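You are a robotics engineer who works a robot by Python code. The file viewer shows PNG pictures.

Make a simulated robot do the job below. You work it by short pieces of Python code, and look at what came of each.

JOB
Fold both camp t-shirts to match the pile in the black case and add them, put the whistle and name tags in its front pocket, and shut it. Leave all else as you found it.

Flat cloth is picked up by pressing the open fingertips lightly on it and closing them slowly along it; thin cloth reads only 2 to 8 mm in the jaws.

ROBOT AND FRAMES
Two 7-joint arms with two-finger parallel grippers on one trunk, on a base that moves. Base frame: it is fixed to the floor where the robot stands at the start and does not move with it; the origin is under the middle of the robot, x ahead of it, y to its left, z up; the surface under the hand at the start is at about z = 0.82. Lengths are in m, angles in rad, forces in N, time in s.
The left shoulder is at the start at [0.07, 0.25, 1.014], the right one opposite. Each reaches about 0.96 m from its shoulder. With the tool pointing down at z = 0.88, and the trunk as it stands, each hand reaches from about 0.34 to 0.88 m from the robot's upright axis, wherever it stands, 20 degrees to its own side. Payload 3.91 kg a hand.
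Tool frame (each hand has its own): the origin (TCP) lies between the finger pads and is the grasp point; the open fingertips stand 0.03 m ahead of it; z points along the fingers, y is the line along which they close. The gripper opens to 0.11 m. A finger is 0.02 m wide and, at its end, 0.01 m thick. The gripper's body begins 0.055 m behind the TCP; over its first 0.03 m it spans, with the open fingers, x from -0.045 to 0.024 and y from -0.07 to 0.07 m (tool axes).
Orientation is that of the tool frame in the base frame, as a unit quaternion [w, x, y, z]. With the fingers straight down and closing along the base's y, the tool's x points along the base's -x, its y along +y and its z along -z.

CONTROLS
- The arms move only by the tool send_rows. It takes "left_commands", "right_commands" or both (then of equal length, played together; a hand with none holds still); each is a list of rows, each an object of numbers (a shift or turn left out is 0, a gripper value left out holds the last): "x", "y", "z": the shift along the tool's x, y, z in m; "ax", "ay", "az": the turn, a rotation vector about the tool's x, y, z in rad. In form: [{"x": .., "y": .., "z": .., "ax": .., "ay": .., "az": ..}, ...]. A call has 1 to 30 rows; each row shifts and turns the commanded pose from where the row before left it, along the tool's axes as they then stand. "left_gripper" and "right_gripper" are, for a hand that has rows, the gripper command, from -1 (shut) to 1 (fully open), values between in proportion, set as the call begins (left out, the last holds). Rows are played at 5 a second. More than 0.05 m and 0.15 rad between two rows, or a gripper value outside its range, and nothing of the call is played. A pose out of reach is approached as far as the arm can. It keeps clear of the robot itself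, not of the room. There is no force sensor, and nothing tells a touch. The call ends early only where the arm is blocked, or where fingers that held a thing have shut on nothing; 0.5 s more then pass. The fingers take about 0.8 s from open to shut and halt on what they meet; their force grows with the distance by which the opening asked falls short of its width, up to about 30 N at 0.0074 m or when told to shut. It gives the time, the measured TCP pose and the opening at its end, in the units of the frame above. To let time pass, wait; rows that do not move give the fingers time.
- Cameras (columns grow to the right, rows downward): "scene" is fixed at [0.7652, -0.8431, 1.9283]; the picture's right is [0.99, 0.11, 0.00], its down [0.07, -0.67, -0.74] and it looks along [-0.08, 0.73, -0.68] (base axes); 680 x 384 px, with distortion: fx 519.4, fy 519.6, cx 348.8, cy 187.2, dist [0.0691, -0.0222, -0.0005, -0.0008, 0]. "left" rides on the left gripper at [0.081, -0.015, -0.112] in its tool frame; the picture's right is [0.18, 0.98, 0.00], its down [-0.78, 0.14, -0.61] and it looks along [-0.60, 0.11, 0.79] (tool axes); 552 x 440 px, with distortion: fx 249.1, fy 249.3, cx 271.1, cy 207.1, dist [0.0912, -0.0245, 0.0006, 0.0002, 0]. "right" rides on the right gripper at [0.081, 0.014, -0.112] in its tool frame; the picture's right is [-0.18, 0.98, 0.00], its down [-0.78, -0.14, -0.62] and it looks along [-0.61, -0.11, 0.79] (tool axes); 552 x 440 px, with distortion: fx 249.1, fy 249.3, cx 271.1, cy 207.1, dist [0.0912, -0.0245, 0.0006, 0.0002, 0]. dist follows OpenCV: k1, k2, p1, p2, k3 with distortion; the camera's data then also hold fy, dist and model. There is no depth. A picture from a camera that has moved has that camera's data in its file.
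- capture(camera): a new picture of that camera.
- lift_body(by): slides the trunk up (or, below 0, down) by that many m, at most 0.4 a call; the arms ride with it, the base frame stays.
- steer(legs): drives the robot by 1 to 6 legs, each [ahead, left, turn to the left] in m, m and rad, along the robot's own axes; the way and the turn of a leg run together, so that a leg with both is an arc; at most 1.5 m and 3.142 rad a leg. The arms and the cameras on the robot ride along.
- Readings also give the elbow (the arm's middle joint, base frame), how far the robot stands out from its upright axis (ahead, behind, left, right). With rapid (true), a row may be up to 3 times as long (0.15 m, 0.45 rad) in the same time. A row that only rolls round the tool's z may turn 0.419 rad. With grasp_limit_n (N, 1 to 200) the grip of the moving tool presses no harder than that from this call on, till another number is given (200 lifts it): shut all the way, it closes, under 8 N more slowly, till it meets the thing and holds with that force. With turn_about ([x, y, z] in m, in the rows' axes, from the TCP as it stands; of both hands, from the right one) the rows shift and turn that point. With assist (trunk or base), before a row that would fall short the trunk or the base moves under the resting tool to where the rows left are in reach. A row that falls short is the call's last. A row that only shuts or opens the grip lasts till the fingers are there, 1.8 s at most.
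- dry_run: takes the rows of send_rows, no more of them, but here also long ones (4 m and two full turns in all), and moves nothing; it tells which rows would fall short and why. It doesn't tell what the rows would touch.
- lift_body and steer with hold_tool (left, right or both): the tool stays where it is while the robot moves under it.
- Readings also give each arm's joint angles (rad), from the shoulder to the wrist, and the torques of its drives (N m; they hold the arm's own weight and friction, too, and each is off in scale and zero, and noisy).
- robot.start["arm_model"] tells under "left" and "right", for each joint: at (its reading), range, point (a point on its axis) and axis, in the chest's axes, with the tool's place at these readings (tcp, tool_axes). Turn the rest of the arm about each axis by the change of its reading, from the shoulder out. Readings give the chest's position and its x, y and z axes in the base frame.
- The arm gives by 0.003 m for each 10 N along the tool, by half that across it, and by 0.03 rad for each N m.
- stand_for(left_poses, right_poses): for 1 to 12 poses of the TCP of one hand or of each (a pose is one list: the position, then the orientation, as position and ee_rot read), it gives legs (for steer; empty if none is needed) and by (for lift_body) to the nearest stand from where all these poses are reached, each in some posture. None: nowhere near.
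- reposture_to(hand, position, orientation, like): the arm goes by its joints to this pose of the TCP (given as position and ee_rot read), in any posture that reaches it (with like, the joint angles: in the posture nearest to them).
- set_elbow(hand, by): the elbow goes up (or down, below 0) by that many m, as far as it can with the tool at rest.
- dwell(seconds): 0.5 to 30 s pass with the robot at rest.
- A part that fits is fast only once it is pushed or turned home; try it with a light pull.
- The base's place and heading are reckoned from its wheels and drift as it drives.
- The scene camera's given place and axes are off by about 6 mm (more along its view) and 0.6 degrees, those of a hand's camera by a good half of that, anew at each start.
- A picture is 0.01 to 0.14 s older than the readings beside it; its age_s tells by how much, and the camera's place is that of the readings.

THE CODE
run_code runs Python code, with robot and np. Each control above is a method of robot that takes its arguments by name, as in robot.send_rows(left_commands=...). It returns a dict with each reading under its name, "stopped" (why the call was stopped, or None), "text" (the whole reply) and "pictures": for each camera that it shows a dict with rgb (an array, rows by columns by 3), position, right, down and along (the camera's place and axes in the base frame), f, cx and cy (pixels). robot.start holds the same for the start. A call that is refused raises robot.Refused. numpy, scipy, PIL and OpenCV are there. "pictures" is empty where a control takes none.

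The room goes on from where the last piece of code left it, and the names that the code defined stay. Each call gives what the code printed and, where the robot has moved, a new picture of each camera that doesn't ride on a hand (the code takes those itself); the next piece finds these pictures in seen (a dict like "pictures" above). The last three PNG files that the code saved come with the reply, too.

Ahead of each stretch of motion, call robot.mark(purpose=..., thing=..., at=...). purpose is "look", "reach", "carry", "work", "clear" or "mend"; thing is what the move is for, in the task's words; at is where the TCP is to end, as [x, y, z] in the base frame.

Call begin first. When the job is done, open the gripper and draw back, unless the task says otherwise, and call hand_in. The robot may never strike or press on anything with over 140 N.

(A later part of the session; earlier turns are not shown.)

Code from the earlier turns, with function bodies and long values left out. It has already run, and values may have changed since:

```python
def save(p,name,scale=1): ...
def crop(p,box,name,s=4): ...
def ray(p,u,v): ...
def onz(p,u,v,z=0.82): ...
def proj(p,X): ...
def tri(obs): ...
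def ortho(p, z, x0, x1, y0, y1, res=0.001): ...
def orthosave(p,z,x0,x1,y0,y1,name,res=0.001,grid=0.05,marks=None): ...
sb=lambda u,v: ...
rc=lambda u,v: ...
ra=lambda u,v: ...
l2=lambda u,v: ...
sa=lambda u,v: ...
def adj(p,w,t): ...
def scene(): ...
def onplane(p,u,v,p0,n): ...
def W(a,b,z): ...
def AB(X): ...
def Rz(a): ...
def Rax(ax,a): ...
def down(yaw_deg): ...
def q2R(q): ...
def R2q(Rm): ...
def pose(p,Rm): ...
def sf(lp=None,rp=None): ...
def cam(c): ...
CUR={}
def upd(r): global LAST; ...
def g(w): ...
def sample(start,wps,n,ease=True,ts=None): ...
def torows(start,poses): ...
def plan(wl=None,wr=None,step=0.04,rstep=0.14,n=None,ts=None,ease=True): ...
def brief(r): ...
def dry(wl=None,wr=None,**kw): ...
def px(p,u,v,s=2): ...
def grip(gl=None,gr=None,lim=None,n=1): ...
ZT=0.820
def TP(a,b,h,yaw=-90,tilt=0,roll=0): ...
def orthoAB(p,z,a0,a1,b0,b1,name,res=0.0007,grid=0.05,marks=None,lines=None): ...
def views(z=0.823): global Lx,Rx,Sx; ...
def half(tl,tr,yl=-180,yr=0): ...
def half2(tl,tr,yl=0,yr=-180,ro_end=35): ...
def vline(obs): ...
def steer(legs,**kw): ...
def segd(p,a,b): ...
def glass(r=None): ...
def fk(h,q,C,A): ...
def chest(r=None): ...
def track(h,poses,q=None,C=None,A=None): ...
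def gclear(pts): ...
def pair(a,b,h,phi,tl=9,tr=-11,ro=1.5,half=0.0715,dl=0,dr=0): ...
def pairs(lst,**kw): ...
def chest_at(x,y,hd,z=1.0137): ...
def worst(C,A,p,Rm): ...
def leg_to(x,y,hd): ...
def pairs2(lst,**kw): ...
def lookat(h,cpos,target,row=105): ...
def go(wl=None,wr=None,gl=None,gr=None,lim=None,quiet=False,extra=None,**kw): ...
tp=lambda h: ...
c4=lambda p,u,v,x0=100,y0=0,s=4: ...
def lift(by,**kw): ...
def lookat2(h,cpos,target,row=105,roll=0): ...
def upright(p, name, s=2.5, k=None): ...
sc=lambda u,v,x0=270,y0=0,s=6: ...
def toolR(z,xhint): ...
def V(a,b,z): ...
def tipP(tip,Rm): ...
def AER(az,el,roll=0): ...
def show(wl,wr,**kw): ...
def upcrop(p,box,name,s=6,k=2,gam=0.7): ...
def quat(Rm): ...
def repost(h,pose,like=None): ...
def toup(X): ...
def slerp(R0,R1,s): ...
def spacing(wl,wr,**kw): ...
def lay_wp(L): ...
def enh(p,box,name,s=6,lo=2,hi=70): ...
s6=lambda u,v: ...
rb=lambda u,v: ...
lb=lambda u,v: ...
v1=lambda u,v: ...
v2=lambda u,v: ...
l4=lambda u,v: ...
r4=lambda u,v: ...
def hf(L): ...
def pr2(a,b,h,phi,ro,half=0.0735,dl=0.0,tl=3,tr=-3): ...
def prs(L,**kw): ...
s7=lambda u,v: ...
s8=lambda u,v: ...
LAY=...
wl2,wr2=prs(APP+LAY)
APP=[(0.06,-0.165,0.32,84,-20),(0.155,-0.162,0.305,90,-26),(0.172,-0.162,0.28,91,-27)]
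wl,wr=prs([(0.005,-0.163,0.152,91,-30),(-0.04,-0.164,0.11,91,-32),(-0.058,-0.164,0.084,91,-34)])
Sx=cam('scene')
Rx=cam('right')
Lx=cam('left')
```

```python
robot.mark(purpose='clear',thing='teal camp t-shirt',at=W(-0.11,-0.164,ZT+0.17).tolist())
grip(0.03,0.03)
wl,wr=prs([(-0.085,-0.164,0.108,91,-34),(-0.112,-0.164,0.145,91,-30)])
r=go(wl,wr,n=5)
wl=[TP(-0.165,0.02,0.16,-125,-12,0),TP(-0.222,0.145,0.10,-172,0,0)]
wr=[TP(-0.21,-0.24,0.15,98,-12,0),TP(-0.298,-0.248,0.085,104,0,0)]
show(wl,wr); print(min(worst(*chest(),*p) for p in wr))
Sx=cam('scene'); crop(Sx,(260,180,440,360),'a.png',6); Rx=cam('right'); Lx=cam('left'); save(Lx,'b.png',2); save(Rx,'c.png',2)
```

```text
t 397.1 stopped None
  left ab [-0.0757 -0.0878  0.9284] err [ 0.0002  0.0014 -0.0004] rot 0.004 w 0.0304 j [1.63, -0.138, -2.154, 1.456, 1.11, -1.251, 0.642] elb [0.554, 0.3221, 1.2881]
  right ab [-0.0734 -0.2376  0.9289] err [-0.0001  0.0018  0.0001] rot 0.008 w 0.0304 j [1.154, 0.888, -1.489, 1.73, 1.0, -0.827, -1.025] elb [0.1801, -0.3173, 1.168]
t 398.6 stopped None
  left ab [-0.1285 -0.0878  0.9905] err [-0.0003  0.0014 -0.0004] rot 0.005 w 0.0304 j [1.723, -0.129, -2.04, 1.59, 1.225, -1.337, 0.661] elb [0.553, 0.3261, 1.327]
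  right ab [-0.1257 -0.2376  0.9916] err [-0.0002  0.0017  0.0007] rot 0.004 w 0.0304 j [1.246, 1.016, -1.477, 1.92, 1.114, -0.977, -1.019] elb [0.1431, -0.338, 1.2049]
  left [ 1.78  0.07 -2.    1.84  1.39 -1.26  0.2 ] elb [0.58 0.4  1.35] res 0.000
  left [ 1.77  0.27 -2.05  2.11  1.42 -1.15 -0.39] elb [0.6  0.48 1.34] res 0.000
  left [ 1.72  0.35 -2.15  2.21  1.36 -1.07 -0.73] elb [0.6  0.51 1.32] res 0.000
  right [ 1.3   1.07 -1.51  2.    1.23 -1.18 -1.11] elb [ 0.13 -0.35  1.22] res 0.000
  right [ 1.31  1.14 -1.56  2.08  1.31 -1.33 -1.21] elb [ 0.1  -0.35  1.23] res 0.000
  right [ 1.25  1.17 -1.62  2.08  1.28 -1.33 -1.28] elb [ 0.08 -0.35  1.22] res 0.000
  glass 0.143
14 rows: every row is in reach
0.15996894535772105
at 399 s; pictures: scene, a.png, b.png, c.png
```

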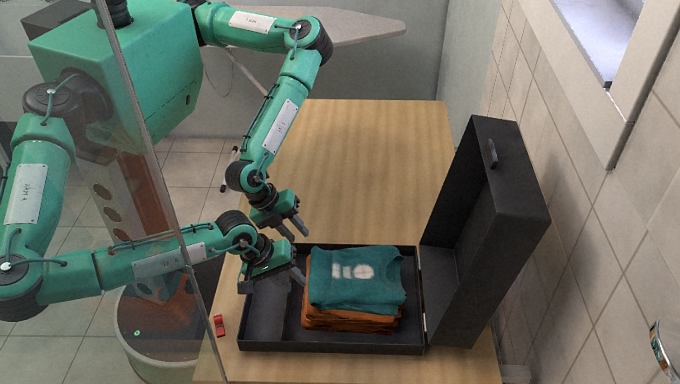

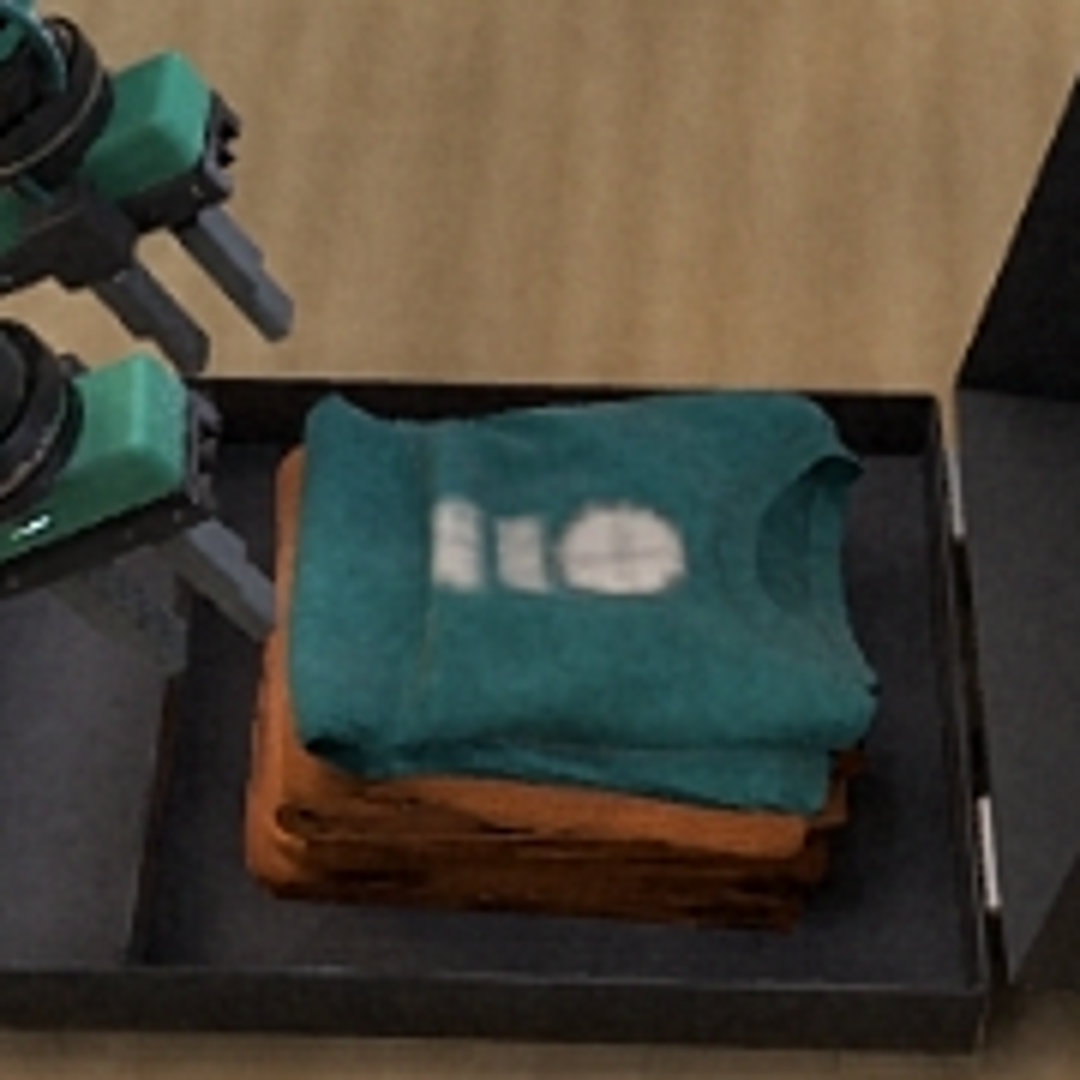

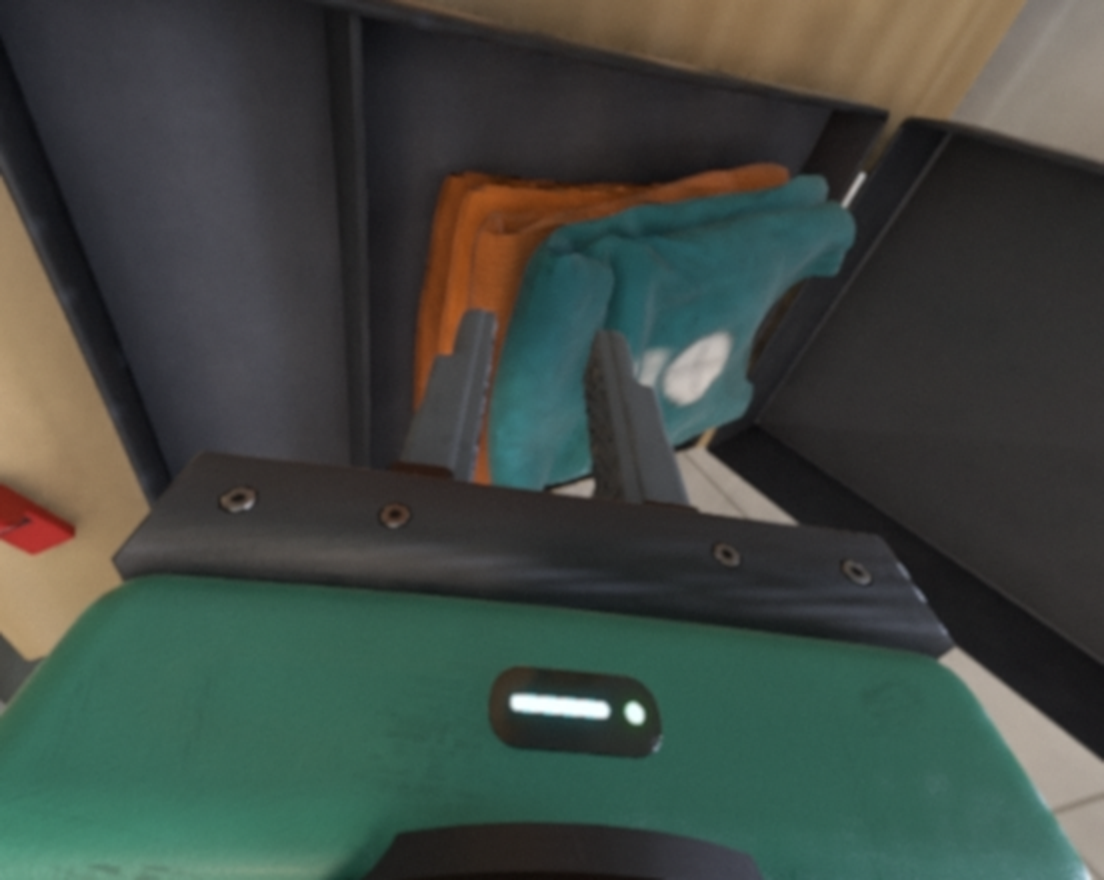

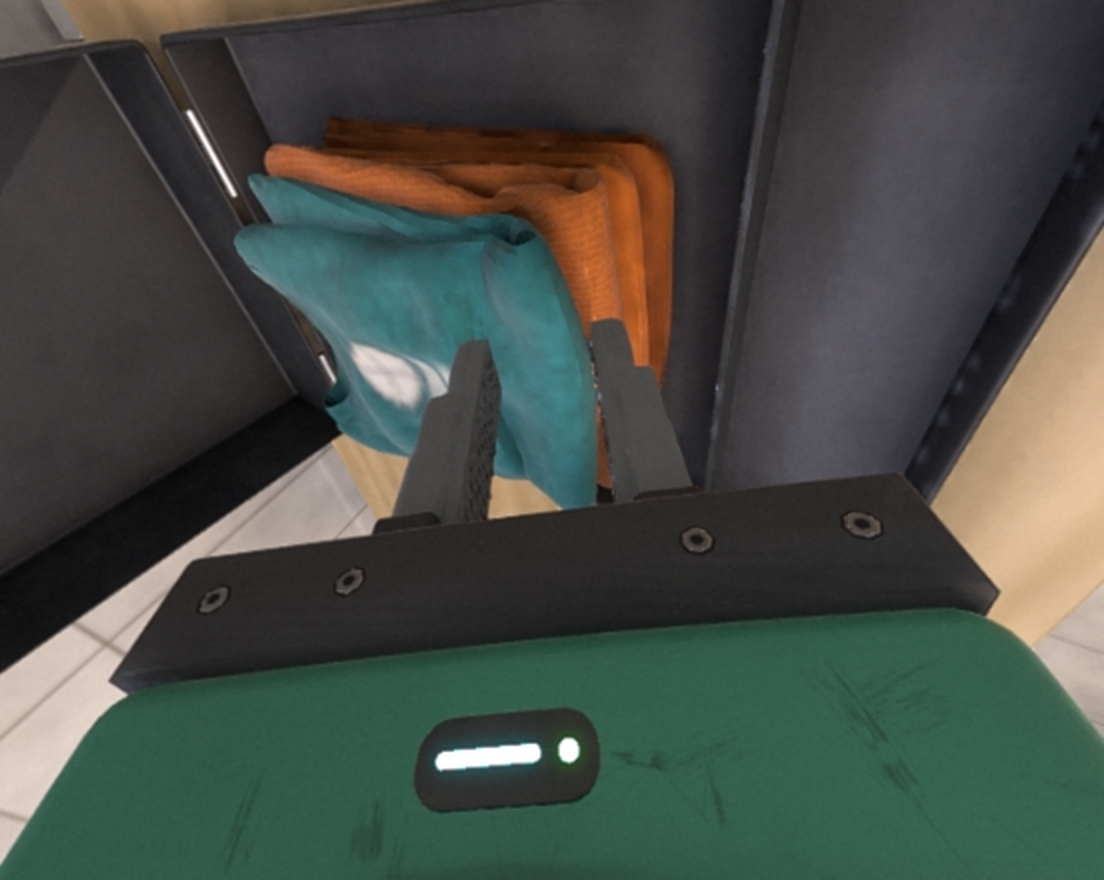

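```python
Sx=cam('scene'); Rx=cam('right'); Lx=cam('left')
s9=lambda u,v: sc(u,v,260,180,6)
for nm,obs in (('ball',[s9(622,549),px(Lx,698,368),px(Rx,385,375)]),('foldR',[s9(303,742),px(Rx,512,238)]),('foldL',[s9(330,397),px(Lx,570,257)]),('tipL',[s9(862,467),px(Lx,838,272)]),('shR',[s9(868,725),px(Rx,238,240)]),('hemR',[s9(818,808),px(Rx,252,178)]),('hemL',[s9(795,397),px(Lx,850,215)]),('or foldR',[s9(280,815),px(Rx,597,175)]),('crease',[s9(400,745),px(Rx,482,243)])):
    X,res=tri(obs); print(nm,AB(X),res)
orthoAB(Sx,0.915,-0.15,0.2,-0.33,0.0,'a.png',0.00035)
```

```text
ball [ 0.0442 -0.156   0.9205] [0.0051, 0.005, 0.0012]
foldR [-0.0739 -0.249   0.9199] [0.0007, 0.0007]
foldL [-0.0775 -0.0785  0.9235] [0.0019, 0.0019]
tipL [ 0.1467 -0.1055  0.9141] [0.0041, 0.0041]
shR [ 0.1451 -0.2258  0.9064] [0.001, 0.001]
hemR [ 0.1249 -0.2556  0.8909] [0.0027, 0.0027]
hemL [ 0.12   -0.0686  0.9149] [0.0042, 0.0042]
or foldR [-0.0864 -0.2525  0.871 ] [0.004, 0.004]
crease [-0.0381 -0.2335  0.8963] [0.0012, 0.0012]
at 399 s; pictures: a.png
```

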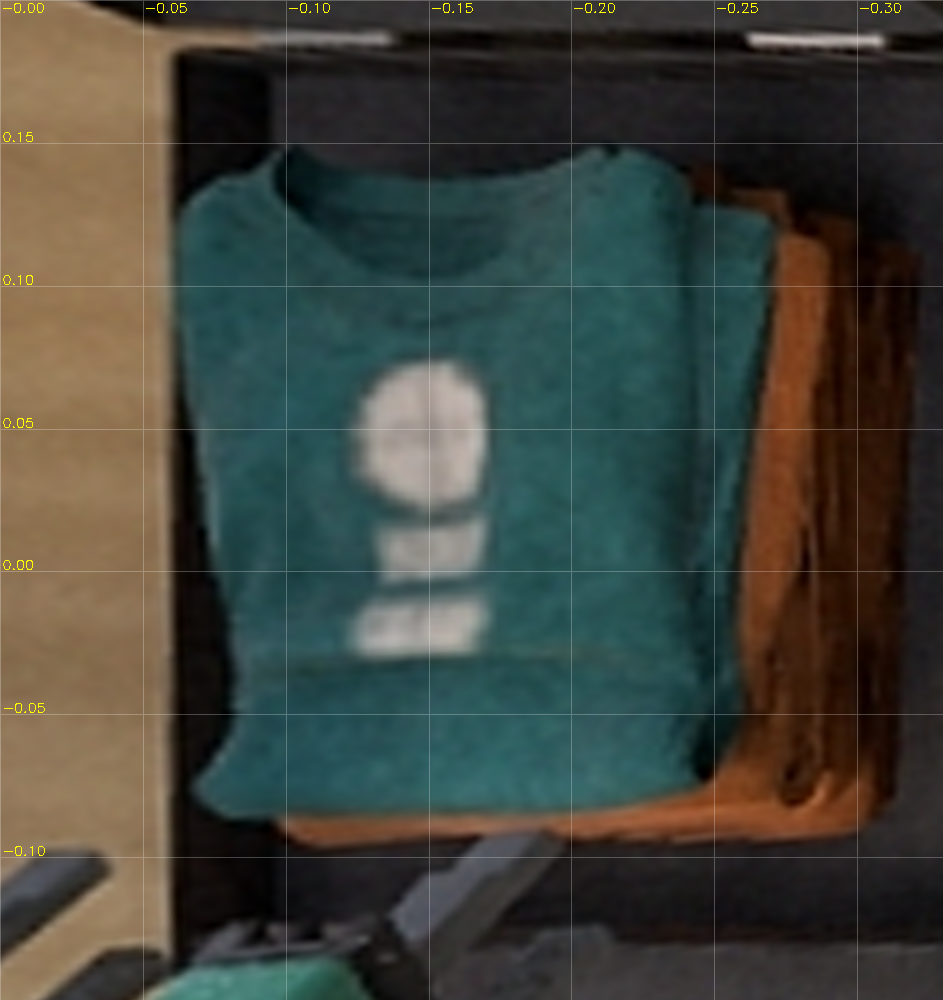

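```python
robot.mark(purpose='work',thing='teal camp t-shirt (pat the fold flat)',at=W(-0.066,-0.164,ZT+0.103).tolist())
wl,wr=prs([(-0.07,-0.164,0.122,91,-18),(-0.068,-0.164,0.073,91,-12)],half=0.068)
dry(wl,wr)
r=go(wl,wr,gl=0.016,gr=0.016,n=7)
wl=[pr2(-0.072,-0.164,0.125,91,-12,half=0.07)[0],TP(-0.15,0.02,0.16,-125,-6,0),TP(-0.222,0.145,0.10,-172,0,0)]
wr=[pr2(-0.072,-0.164,0.125,91,-12,half=0.07)[1],TP(-0.19,-0.24,0.15,98,-6,0),TP(-0.298,-0.248,0.085,104,0,0)]
dry(wl,wr)
robot.mark(purpose='reach',thing='whistle and name tags',at=TP(-0.302,-0.24,0.004,104)[0].tolist())
r=go(wl,wr,gl=0.11,gr=0.045,n=16); print(glass())
Sx=cam('scene'); crop(Sx,(200,180,440,370),'a.png',5); Rx=cam('right'); Lx=cam('left'); save(Lx,'b.png',2); save(Rx,'c.png',2)
```

```text
4 rows: every row is in reach
t 401.2 stopped None
  left ab [-0.0751 -0.0931  0.9227] err [0.0002 0.0015 0.0004] rot 0.002 w 0.0155 j [1.539, -0.03, -1.981, 1.337, 1.4, -1.164, 0.302] elb [0.573, 0.3599, 1.2559]
  right ab [-0.0726 -0.2323  0.9227] err [0.0004 0.0014 0.0004] rot 0.004 w 0.0165 j [1.265, 0.745, -1.545, 1.548, 1.312, -1.171, -1.175] elb [0.239, -0.294, 1.1843]
15 rows: every row is in reach
t 404.9 stopped None
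  left ab [-0.2222  0.1475  0.9493] err [-0.0004  0.0025 -0.0007] rot 0.003 w 0.1096 j [1.662, 0.387, -2.091, 2.217, 1.33, -1.138, -0.735] elb [0.604, 0.5241, 1.3009]
  right ab [-0.298  -0.2477  0.9353] err [0.     0.0003 0.0003] rot 0.003 w 0.0455 j [1.246, 1.18, -1.621, 2.089, 1.279, -1.326, -1.272] elb [0.08, -0.351, 1.2209]
0.176
at 405 s; pictures: scene, a.png, b.png, c.png
```

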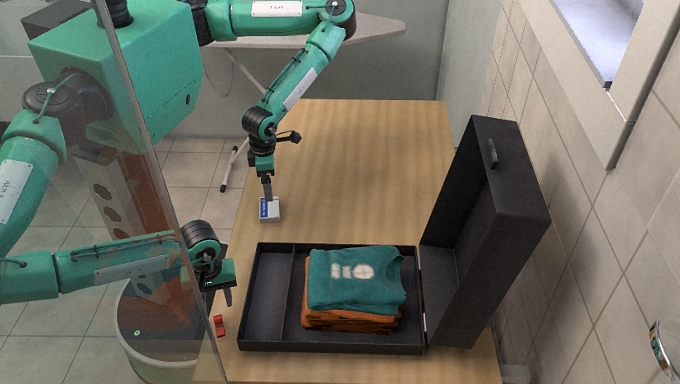

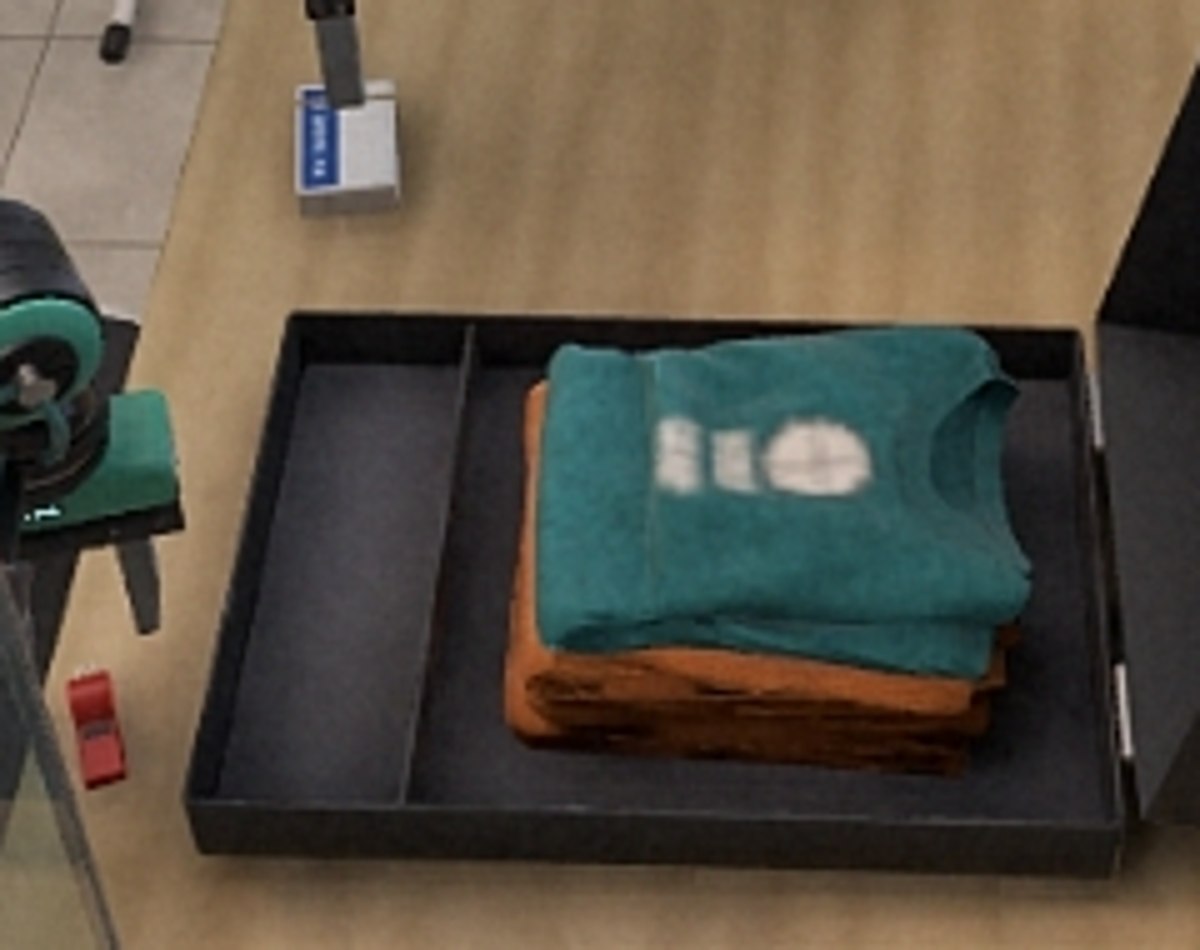

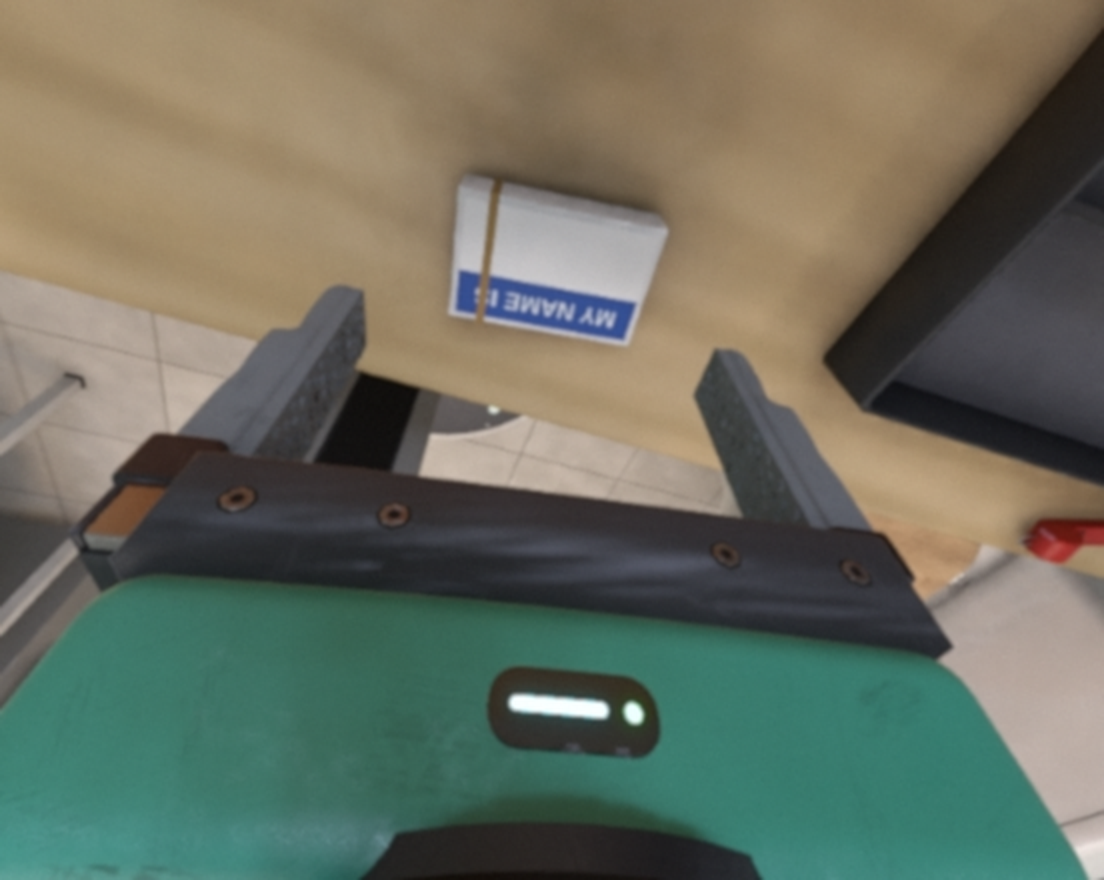

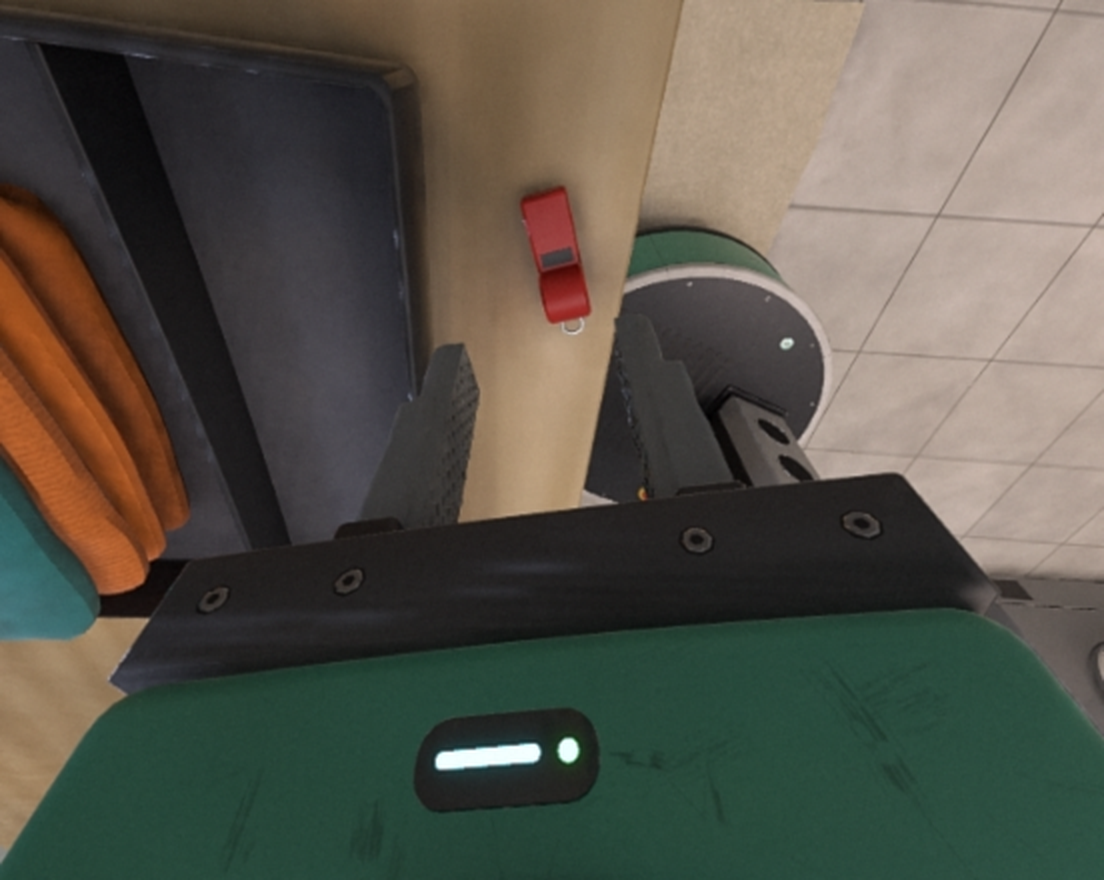

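```python
import inspect
Lx=cam('left'); Rx=cam('right'); Sx=cam('scene')
save(Lx,'L.png',2); save(Rx,'R.png',2); save(Sx,'S.png',2)
for n,pts in (('tags',[(459,190),(667,228),(628,345),(449,314)]),):
    for u,v in pts:
        print(n,np.round(AB(onz(Lx,*px(Lx,u,v),0.846)),4))
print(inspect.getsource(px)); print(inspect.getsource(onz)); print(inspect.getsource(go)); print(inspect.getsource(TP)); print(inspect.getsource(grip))
```

```text
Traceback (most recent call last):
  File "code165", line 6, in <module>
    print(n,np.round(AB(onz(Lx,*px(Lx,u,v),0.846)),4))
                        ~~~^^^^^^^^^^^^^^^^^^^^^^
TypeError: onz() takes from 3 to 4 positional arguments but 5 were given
at 405 s; pictures: L.png, R.png, S.png
```

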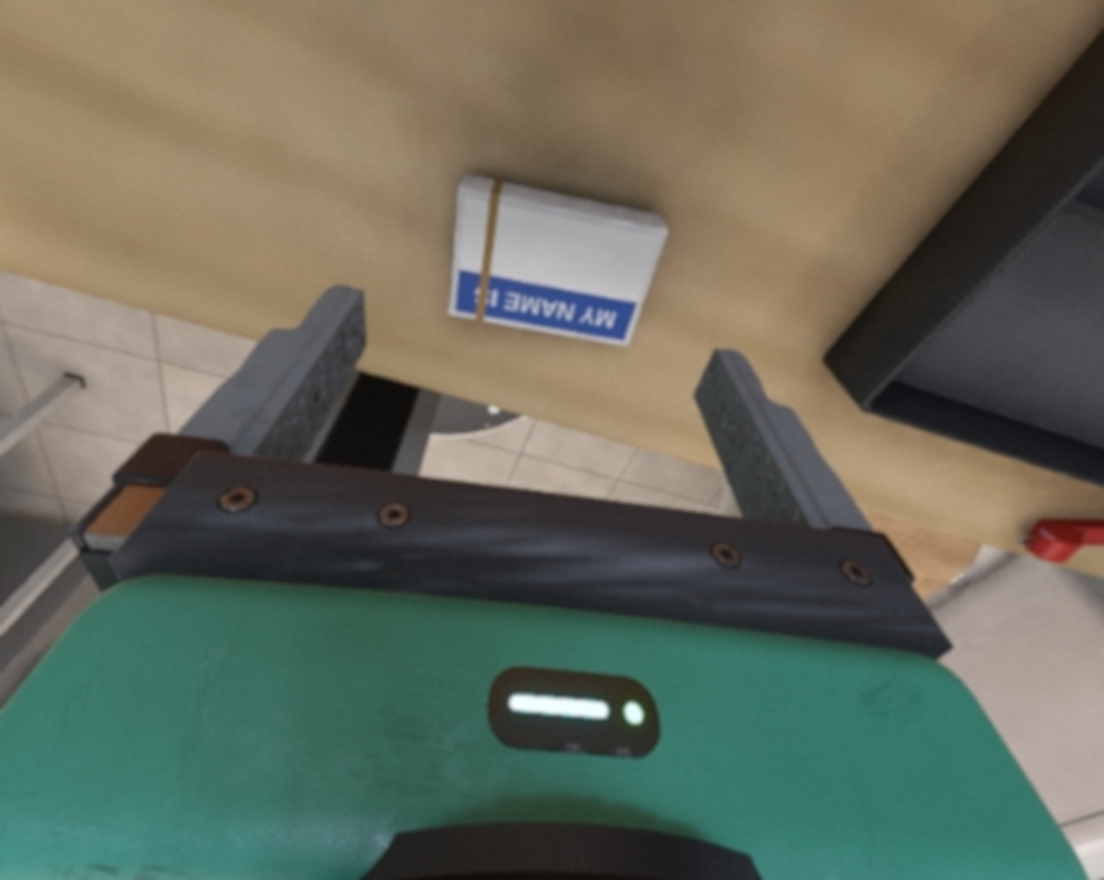

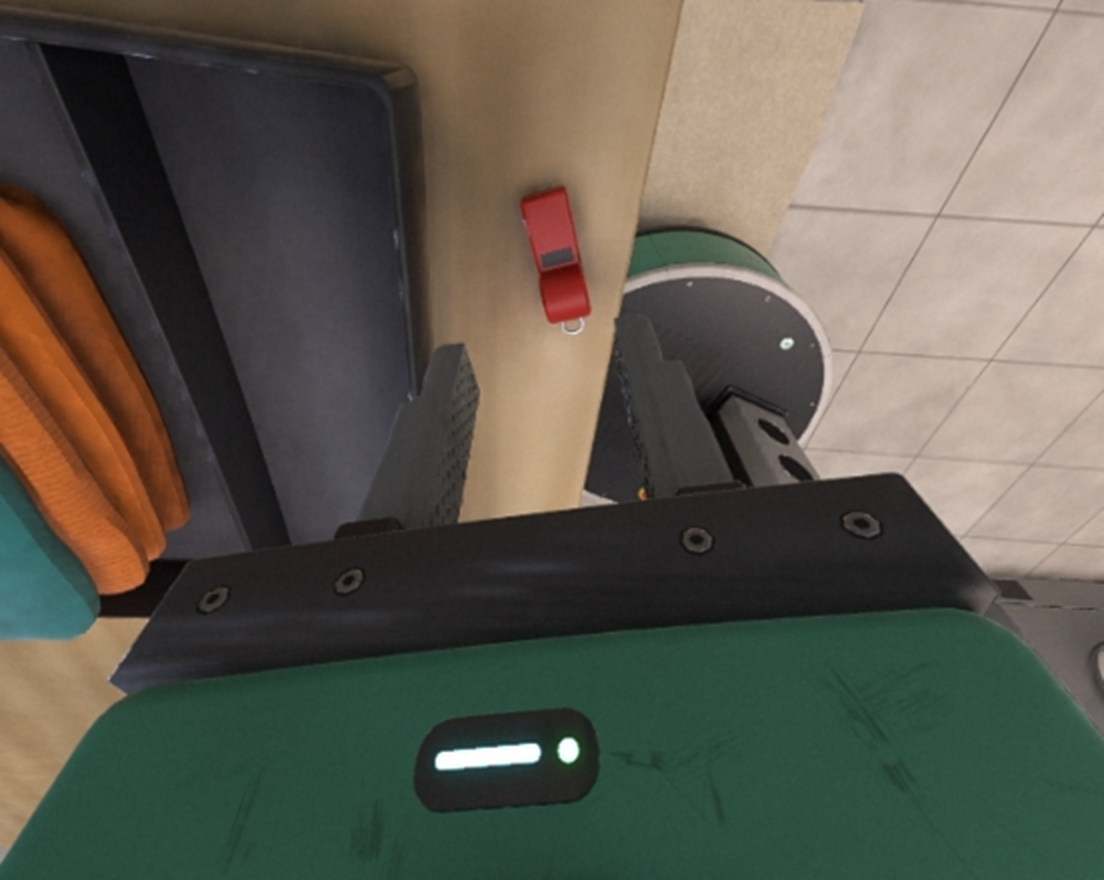

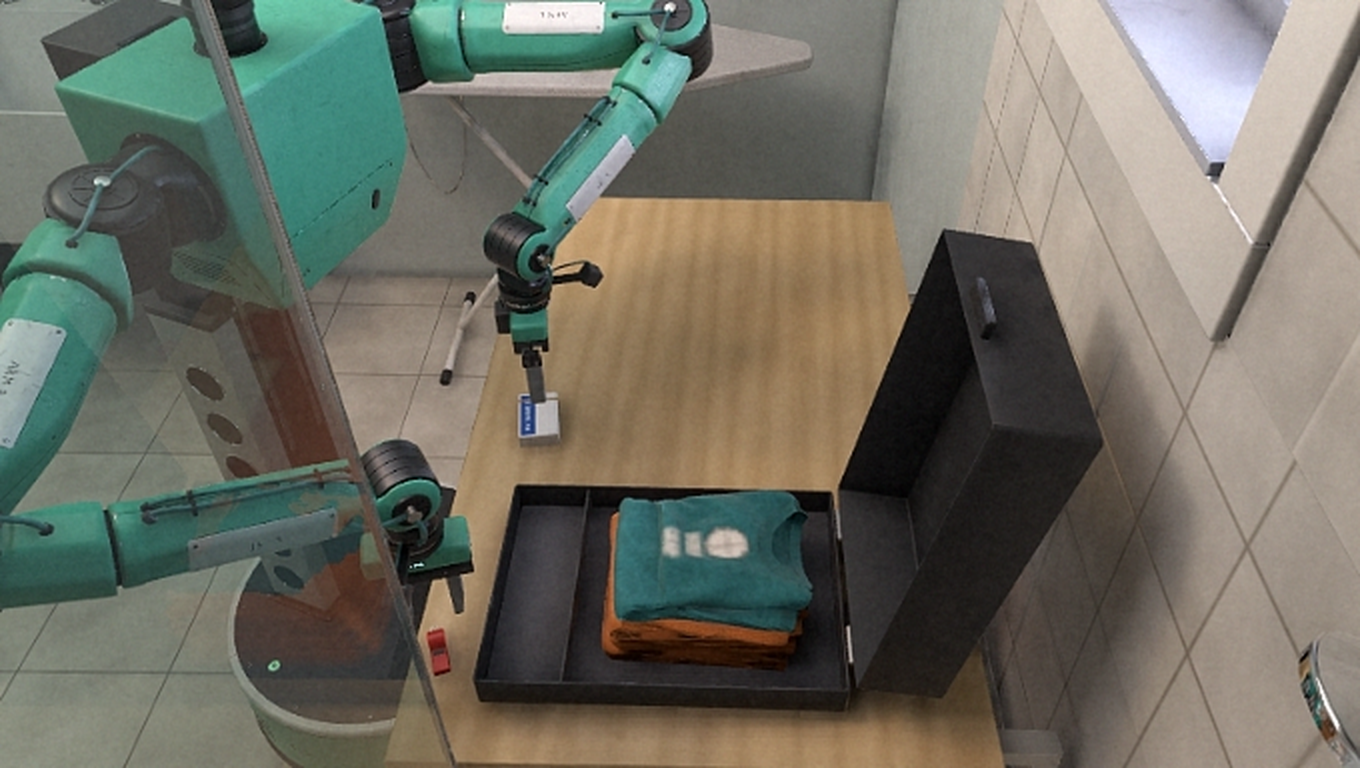

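```python
for z in (0.838,0.846):
    P=np.array([AB(onz(*px(Lx,u,v),z)) for u,v in [(459,190),(667,228),(628,345),(449,314)]])
    print(z,P.round(4),P.mean(0).round(4))
    print('dims',[round(np.linalg.norm(P[i,:2]-P[(i+1)%4,:2]),4) for i in range(4)])
    d=(P[1]-P[0]+P[2]-P[3]); print('long axis',np.degrees(np.arctan2(d[1],d[0])))
for z in (0.83,0.84,0.845):
    print(z,[np.round(AB(onz(*px(Rx,u,v),z)),4) for u,v in [(544,192),(564,293),(573,326),(523,200),(565,188),(547,320),(590,315)]])
print(crop(Sx,(250,185,300,235),'c1.png',14))
print(crop(Sx,(200,300,250,350),'c2.png',14))
print(crop(Rx,(240,80,320,180),'c3.png',9))
```

```text
0.838 [[-0.2084  0.1897  0.838 ]
 [-0.195   0.1006  0.838 ]
 [-0.2531  0.0924  0.838 ]
 [-0.2649  0.1826  0.838 ]] [-0.2304  0.1413  0.838 ]
dims [np.float64(0.0901), np.float64(0.0586), np.float64(0.091), np.float64(0.057)]
long axis -81.99204091125128
0.846 [[-0.2061  0.1891  0.846 ]
 [-0.1932  0.1032  0.846 ]
 [-0.2492  0.0953  0.846 ]
 [-0.2606  0.1822  0.846 ]] [-0.2273  0.1425  0.846 ]
dims [np.float64(0.0868), np.float64(0.0565), np.float64(0.0877), np.float64(0.0549)]
long axis -81.99204091125125
0.83 [array([-0.2973, -0.2746,  0.83  ]), array([-0.3094, -0.2322,  0.83  ]), array([-0.3153, -0.2156,  0.83  ]), array([-0.2889, -0.271 ,  0.83  ]), array([-0.3056, -0.2766,  0.83  ]), array([-0.3025, -0.218 ,  0.83  ]), array([-0.3228, -0.2219,  0.83  ])]
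0.84 [array([-0.2971, -0.2772,  0.84  ]), array([-0.3087, -0.2367,  0.84  ]), array([-0.3143, -0.2209,  0.84  ]), array([-0.2891, -0.2738,  0.84  ]), array([-0.3051, -0.2791,  0.84  ]), array([-0.3021, -0.2232,  0.84  ]), array([-0.3214, -0.2269,  0.84  ])]
0.845 [array([-0.297 , -0.2784,  0.845 ]), array([-0.3083, -0.239 ,  0.845 ]), array([-0.3138, -0.2235,  0.845 ]), array([-0.2892, -0.2751,  0.845 ]), array([-0.3048, -0.2803,  0.845 ]), array([-0.3019, -0.2258,  0.845 ]), array([-0.3208, -0.2294,  0.845 ])]
None
None
None
at 405 s; pictures: c1.png, c2.png, c3.png
```

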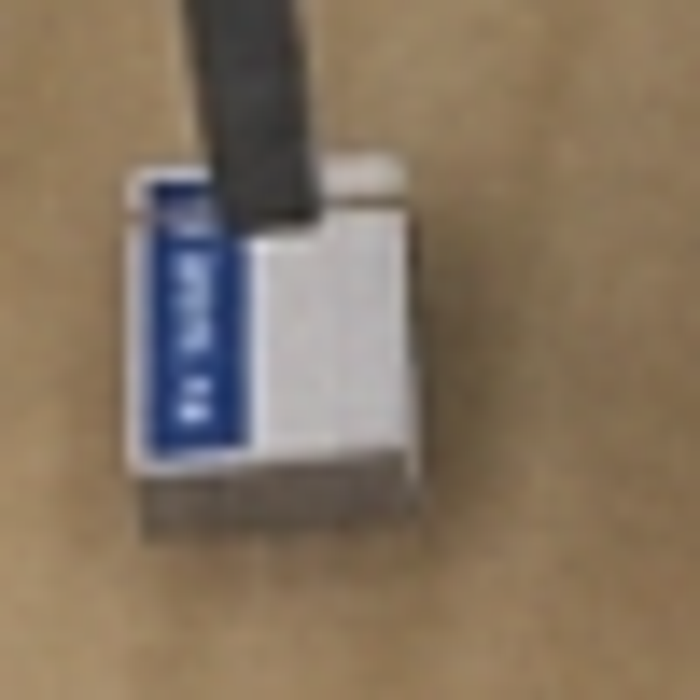

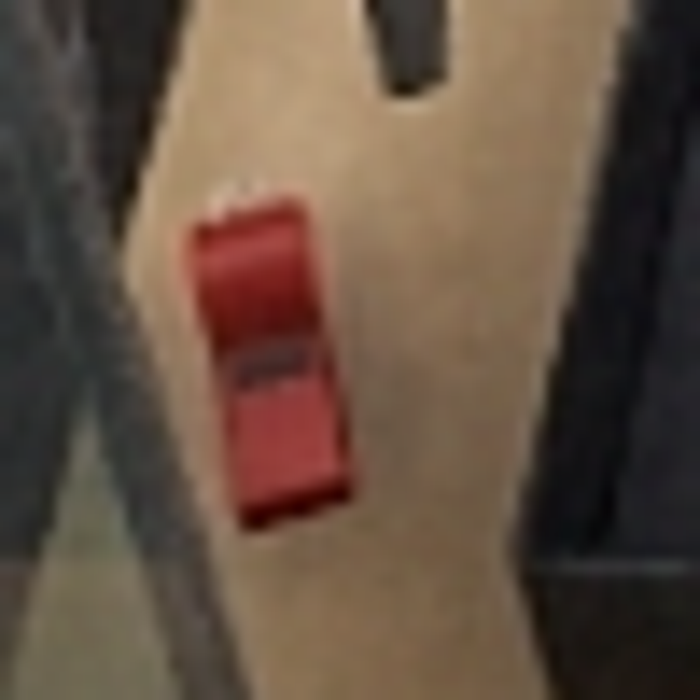

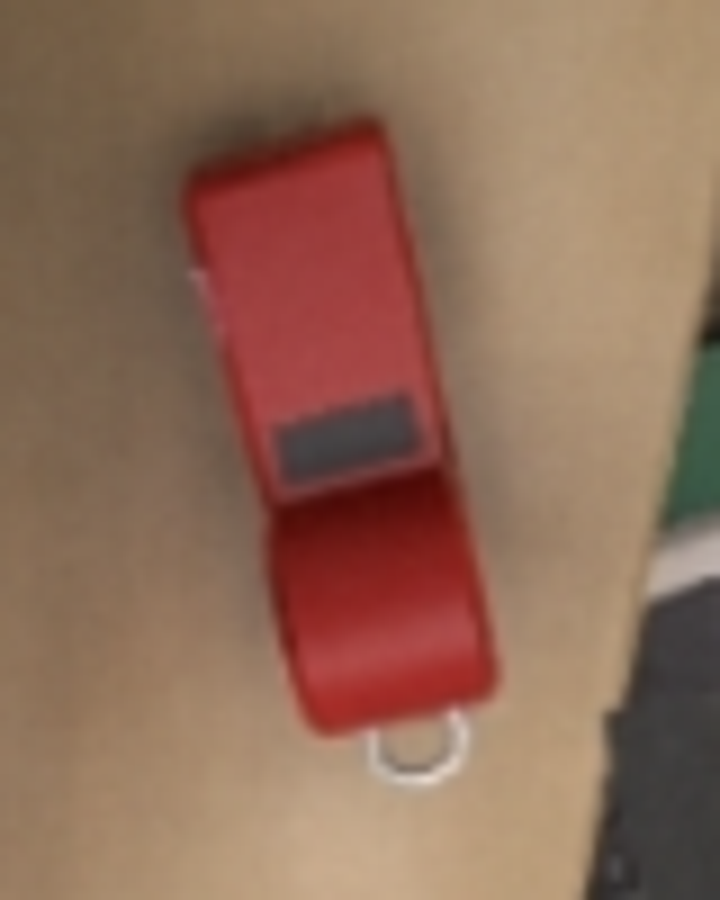

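```python
for (u,v),(U,Vv) in zip([(459,190),(667,228),(628,345),(449,314)],[(400,160),(413,446),(128,468),(128,174)]):
    X,e=tri([px(Lx,u,v),sc(U,Vv,250,185,14)]); print(np.round(AB(X),4),e)
for (u,v),(U,Vv) in zip([(280,160),(345,438),(400,650)],[(295,495),(272,368),(250,250)]):
    X,e=tri([(Rx,240+(u+.5)/9-.5,80+(v+.5)/9-.5),sc(U,Vv,200,300,14)]); print('wh',np.round(AB(X),4),e)
print('tips',[np.round(AB(CUR[h][0]+0.03*CUR[h][1][:,2]),4) for h in ('left','right')])
# pocket rim corners from right & left cameras
for u,v in [(400,75),(385,90),(40,45),(245,550),(415,390)]:
    print('R',(u,v),np.round(AB(onz(*px(Rx,u,v),0.863)),4))
for u,v in [(866,408),(1104,160),(1104,480)]:
    print('L',(u,v),np.round(AB(onz(*px(Lx,u,v),0.863)),4))
print('Lbase',np.round(AB(onz(*px(Lx,826,358),0.82)),4))
wl=[TP(-0.228,0.142,0.05,-172),TP(-0.228,0.142,0.005,-172)]
wr=[TP(-0.307,-0.241,0.045,104),TP(-0.307,-0.241,0.004,104)]
show(wl,wr)
```

```text
[-0.2086  0.1895  0.8416] [0.0012, 0.0012]
[-0.1949  0.1022  0.843 ] [0.001, 0.001]
[-0.2525  0.0941  0.8426] [0.0015, 0.0015]
[-0.2658  0.183   0.8408] [0.0022, 0.0022]
wh [-0.2953 -0.266   0.8068] [0.002, 0.002]
wh [-0.3052 -0.2373  0.8016] [0.001, 0.001]
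wh [-0.3143 -0.2124  0.8004] [0.0005, 0.0005]
tips [array([-0.2222,  0.1476,  0.9193]), array([-0.2979, -0.2476,  0.9053])]
R (400, 75) [-0.2517 -0.3118  0.863 ]
R (385, 90) [-0.2467 -0.3077  0.863 ]
R (40, 45) [-0.1519 -0.3095  0.863 ]
R (245, 550) [-0.1386 -0.0766  0.863 ]
R (415, 390) [-0.2443 -0.1963  0.863 ]
L (866, 408) [-0.2378 -0.0213  0.863 ]
L (1104, 160) [-0.1259 -0.0215  0.863 ]
L (1104, 480) [-0.2396 -0.1638  0.863 ]
Lbase [-0.2361 -0.0202  0.82  ]
  left [ 1.54  0.34 -2.16  2.12  1.2  -1.09 -0.71] elb [0.6  0.5  1.26] res 0.000
  left [ 1.49  0.32 -2.19  2.07  1.15 -1.06 -0.71] elb [0.6  0.5  1.23] res 0.000
  left [ 1.49  0.32 -2.19  2.07  1.15 -1.06 -0.71] elb [0.6  0.5  1.23] res 0.000
  right [ 1.16  1.14 -1.67  2.04  1.19 -1.23 -1.25] elb [ 0.09 -0.35  1.2 ] res 0.000
  right [ 1.12  1.12 -1.69  2.    1.15 -1.19 -1.25] elb [ 0.09 -0.35  1.19] res 0.000
  right [ 1.12  1.12 -1.69  2.    1.15 -1.19 -1.25] elb [ 0.09 -0.35  1.19] res 0.000
  glass 0.184
3 rows: every row is in reach
at 405 s; pictures: scene
```

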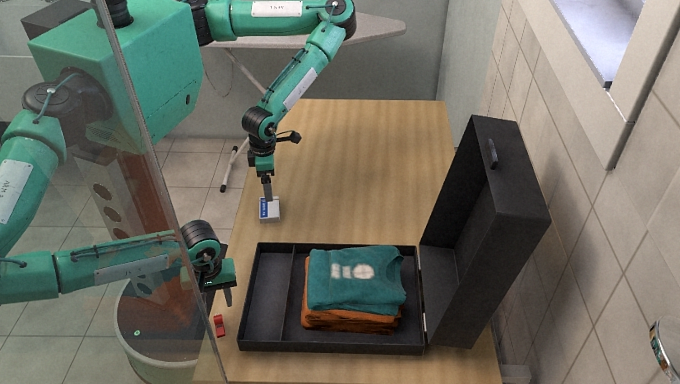

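```python
wl=[TP(-0.230,0.142,0.05,-172),TP(-0.230,0.142,0.005,-172)]
wr=[TP(-0.3075,-0.240,0.045,105),TP(-0.3075,-0.240,0.004,105)]
robot.mark(purpose='reach',thing='whistle and name tags',at=list(map(float,wr[-1][0])))
r=go(wl,wr,n=7)
L2=cam('left'); R2=cam('right'); save(L2,'L.png',2); save(R2,'R.png',2)
```

```text
t 406.9 stopped None
  left ab [-0.23    0.144   0.8546] err [-0.0002  0.002  -0.0004] rot 0.005 w 0.1096 j [1.489, 0.325, -2.196, 2.091, 1.129, -1.061, -0.684] elb [0.603, 0.5001, 1.233]
  right ab [-0.3074 -0.2395  0.8547] err [0.     0.0005 0.0007] rot 0.004 w 0.0455 j [1.134, 1.122, -1.709, 2.012, 1.14, -1.185, -1.248] elb [0.0929, -0.3448, 1.193]
at 407 s; pictures: scene, L.png, R.png
```

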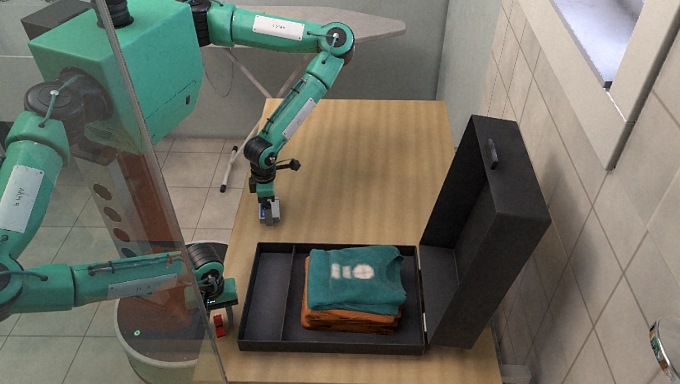

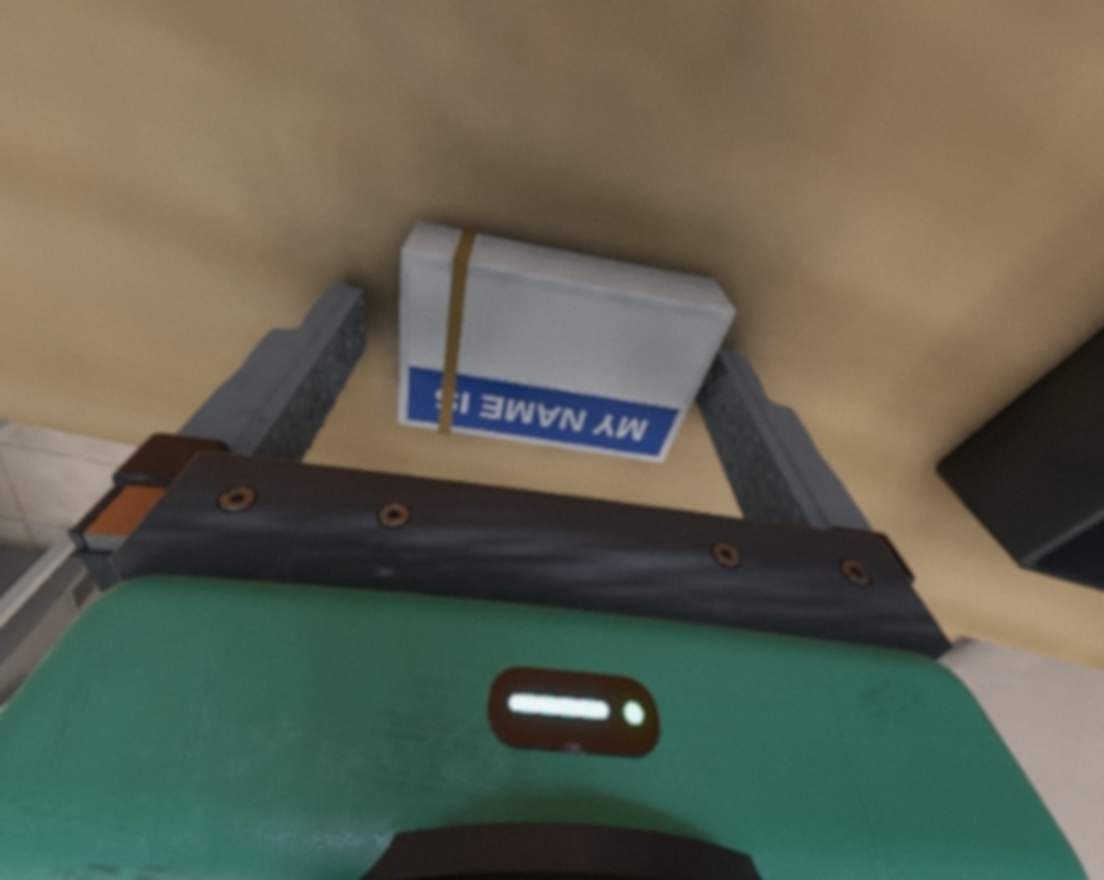

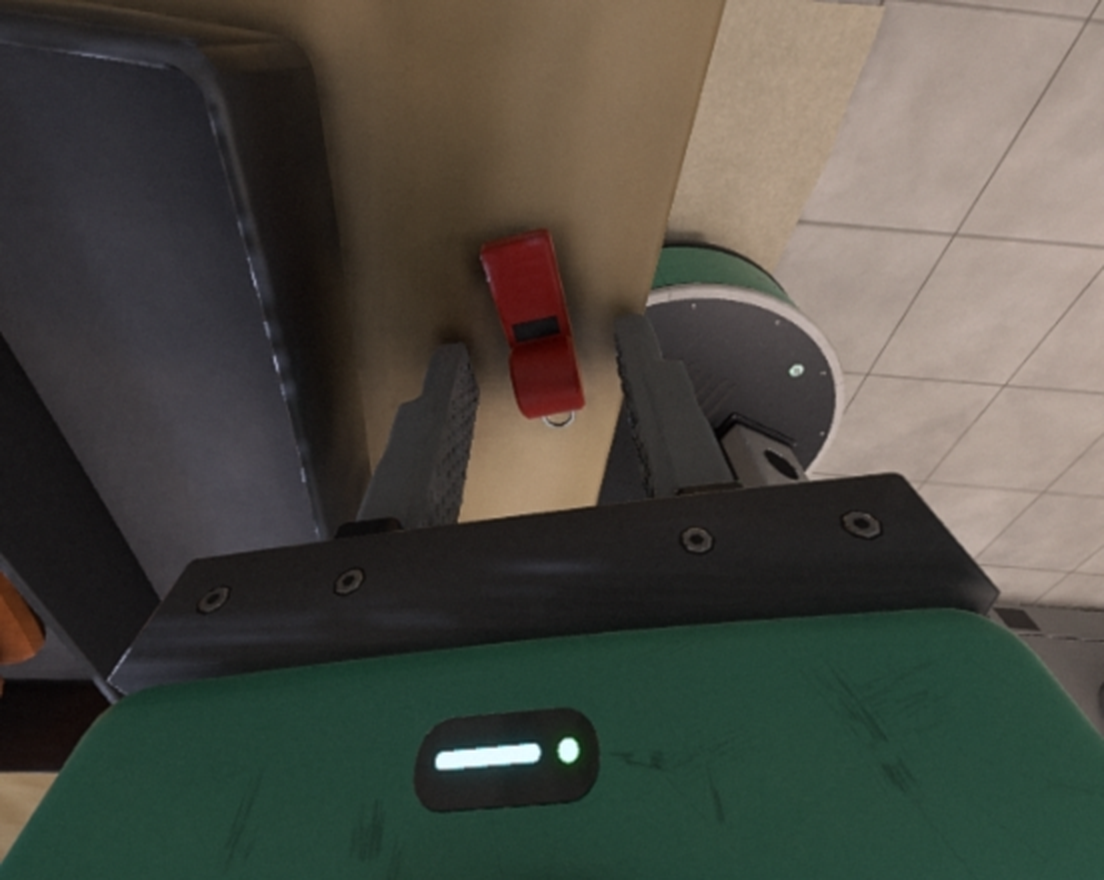

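```python
r=grip(0.0,0.0,lim=18)
print(r['text'][:1200])
```

```text
t 408.6 stopped None
  left ab [-0.2304  0.1434  0.8547] err [-0.0005  0.0014 -0.0003] rot 0.004 w 0.0894 j [1.489, 0.321, -2.194, 2.087, 1.138, -1.065, -0.688] elb [0.6019, 0.4989, 1.2331]
  right ab [-0.3078 -0.2394  0.8552] err [-0.0004  0.0006  0.0012] rot 0.007 w 0.0195 j [1.136, 1.122, -1.709, 2.014, 1.141, -1.19, -1.246] elb [0.0929, -0.3448, 1.193]
t: 408.6
left_position: [0.4231, 0.2339, 0.8547]
left_ee_rot: [-0.001, 0.994, 0.11, -0.001]
left_gripper_width: 0.0894
left_joint angles: [1.489, 0.321, -2.194, 2.087, 1.138, -1.065, -0.688]
left_joint torques: [18.85, 0.28, 8.13, 2.73, -0.24, -0.22, -0.08]
left_elbow: [0.6019, 0.4989, 1.2331]
right_position: [0.3759, -0.1538, 0.8552]
right_ee_rot: [0.003, 0.816, -0.578, 0.001]
right_gripper_width: 0.0195
right_joint angles: [1.136, 1.122, -1.709, 2.014, 1.141, -1.19, -1.246]
right_joint torques: [13.34, 6.07, 7.82, 2.87, 0.19, 0.11, -0.05]
right_elbow: [0.0929, -0.3448, 1.193]
left joints allow a turn about the tool's z of: [2.443, -4.538]
right joints allow a turn about the tool's z of: [4.363, -1.745]
trunk travel left (down, up): [-0.711, 0.229]
robot x, y, heading: [0.0543, 0.3018, -0.328]
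stands out: [0.53, 0.29, 0.44, 0.68]
chest position: [0.0616, 0.3003, 1.2761]
chest axes: [[0.9467, -0.3221, -0.0034], [0.3221, 0.9467, 0.0011], [0.0029, -0.0022, 1.0]]
at 409 s; pictures: scene
```

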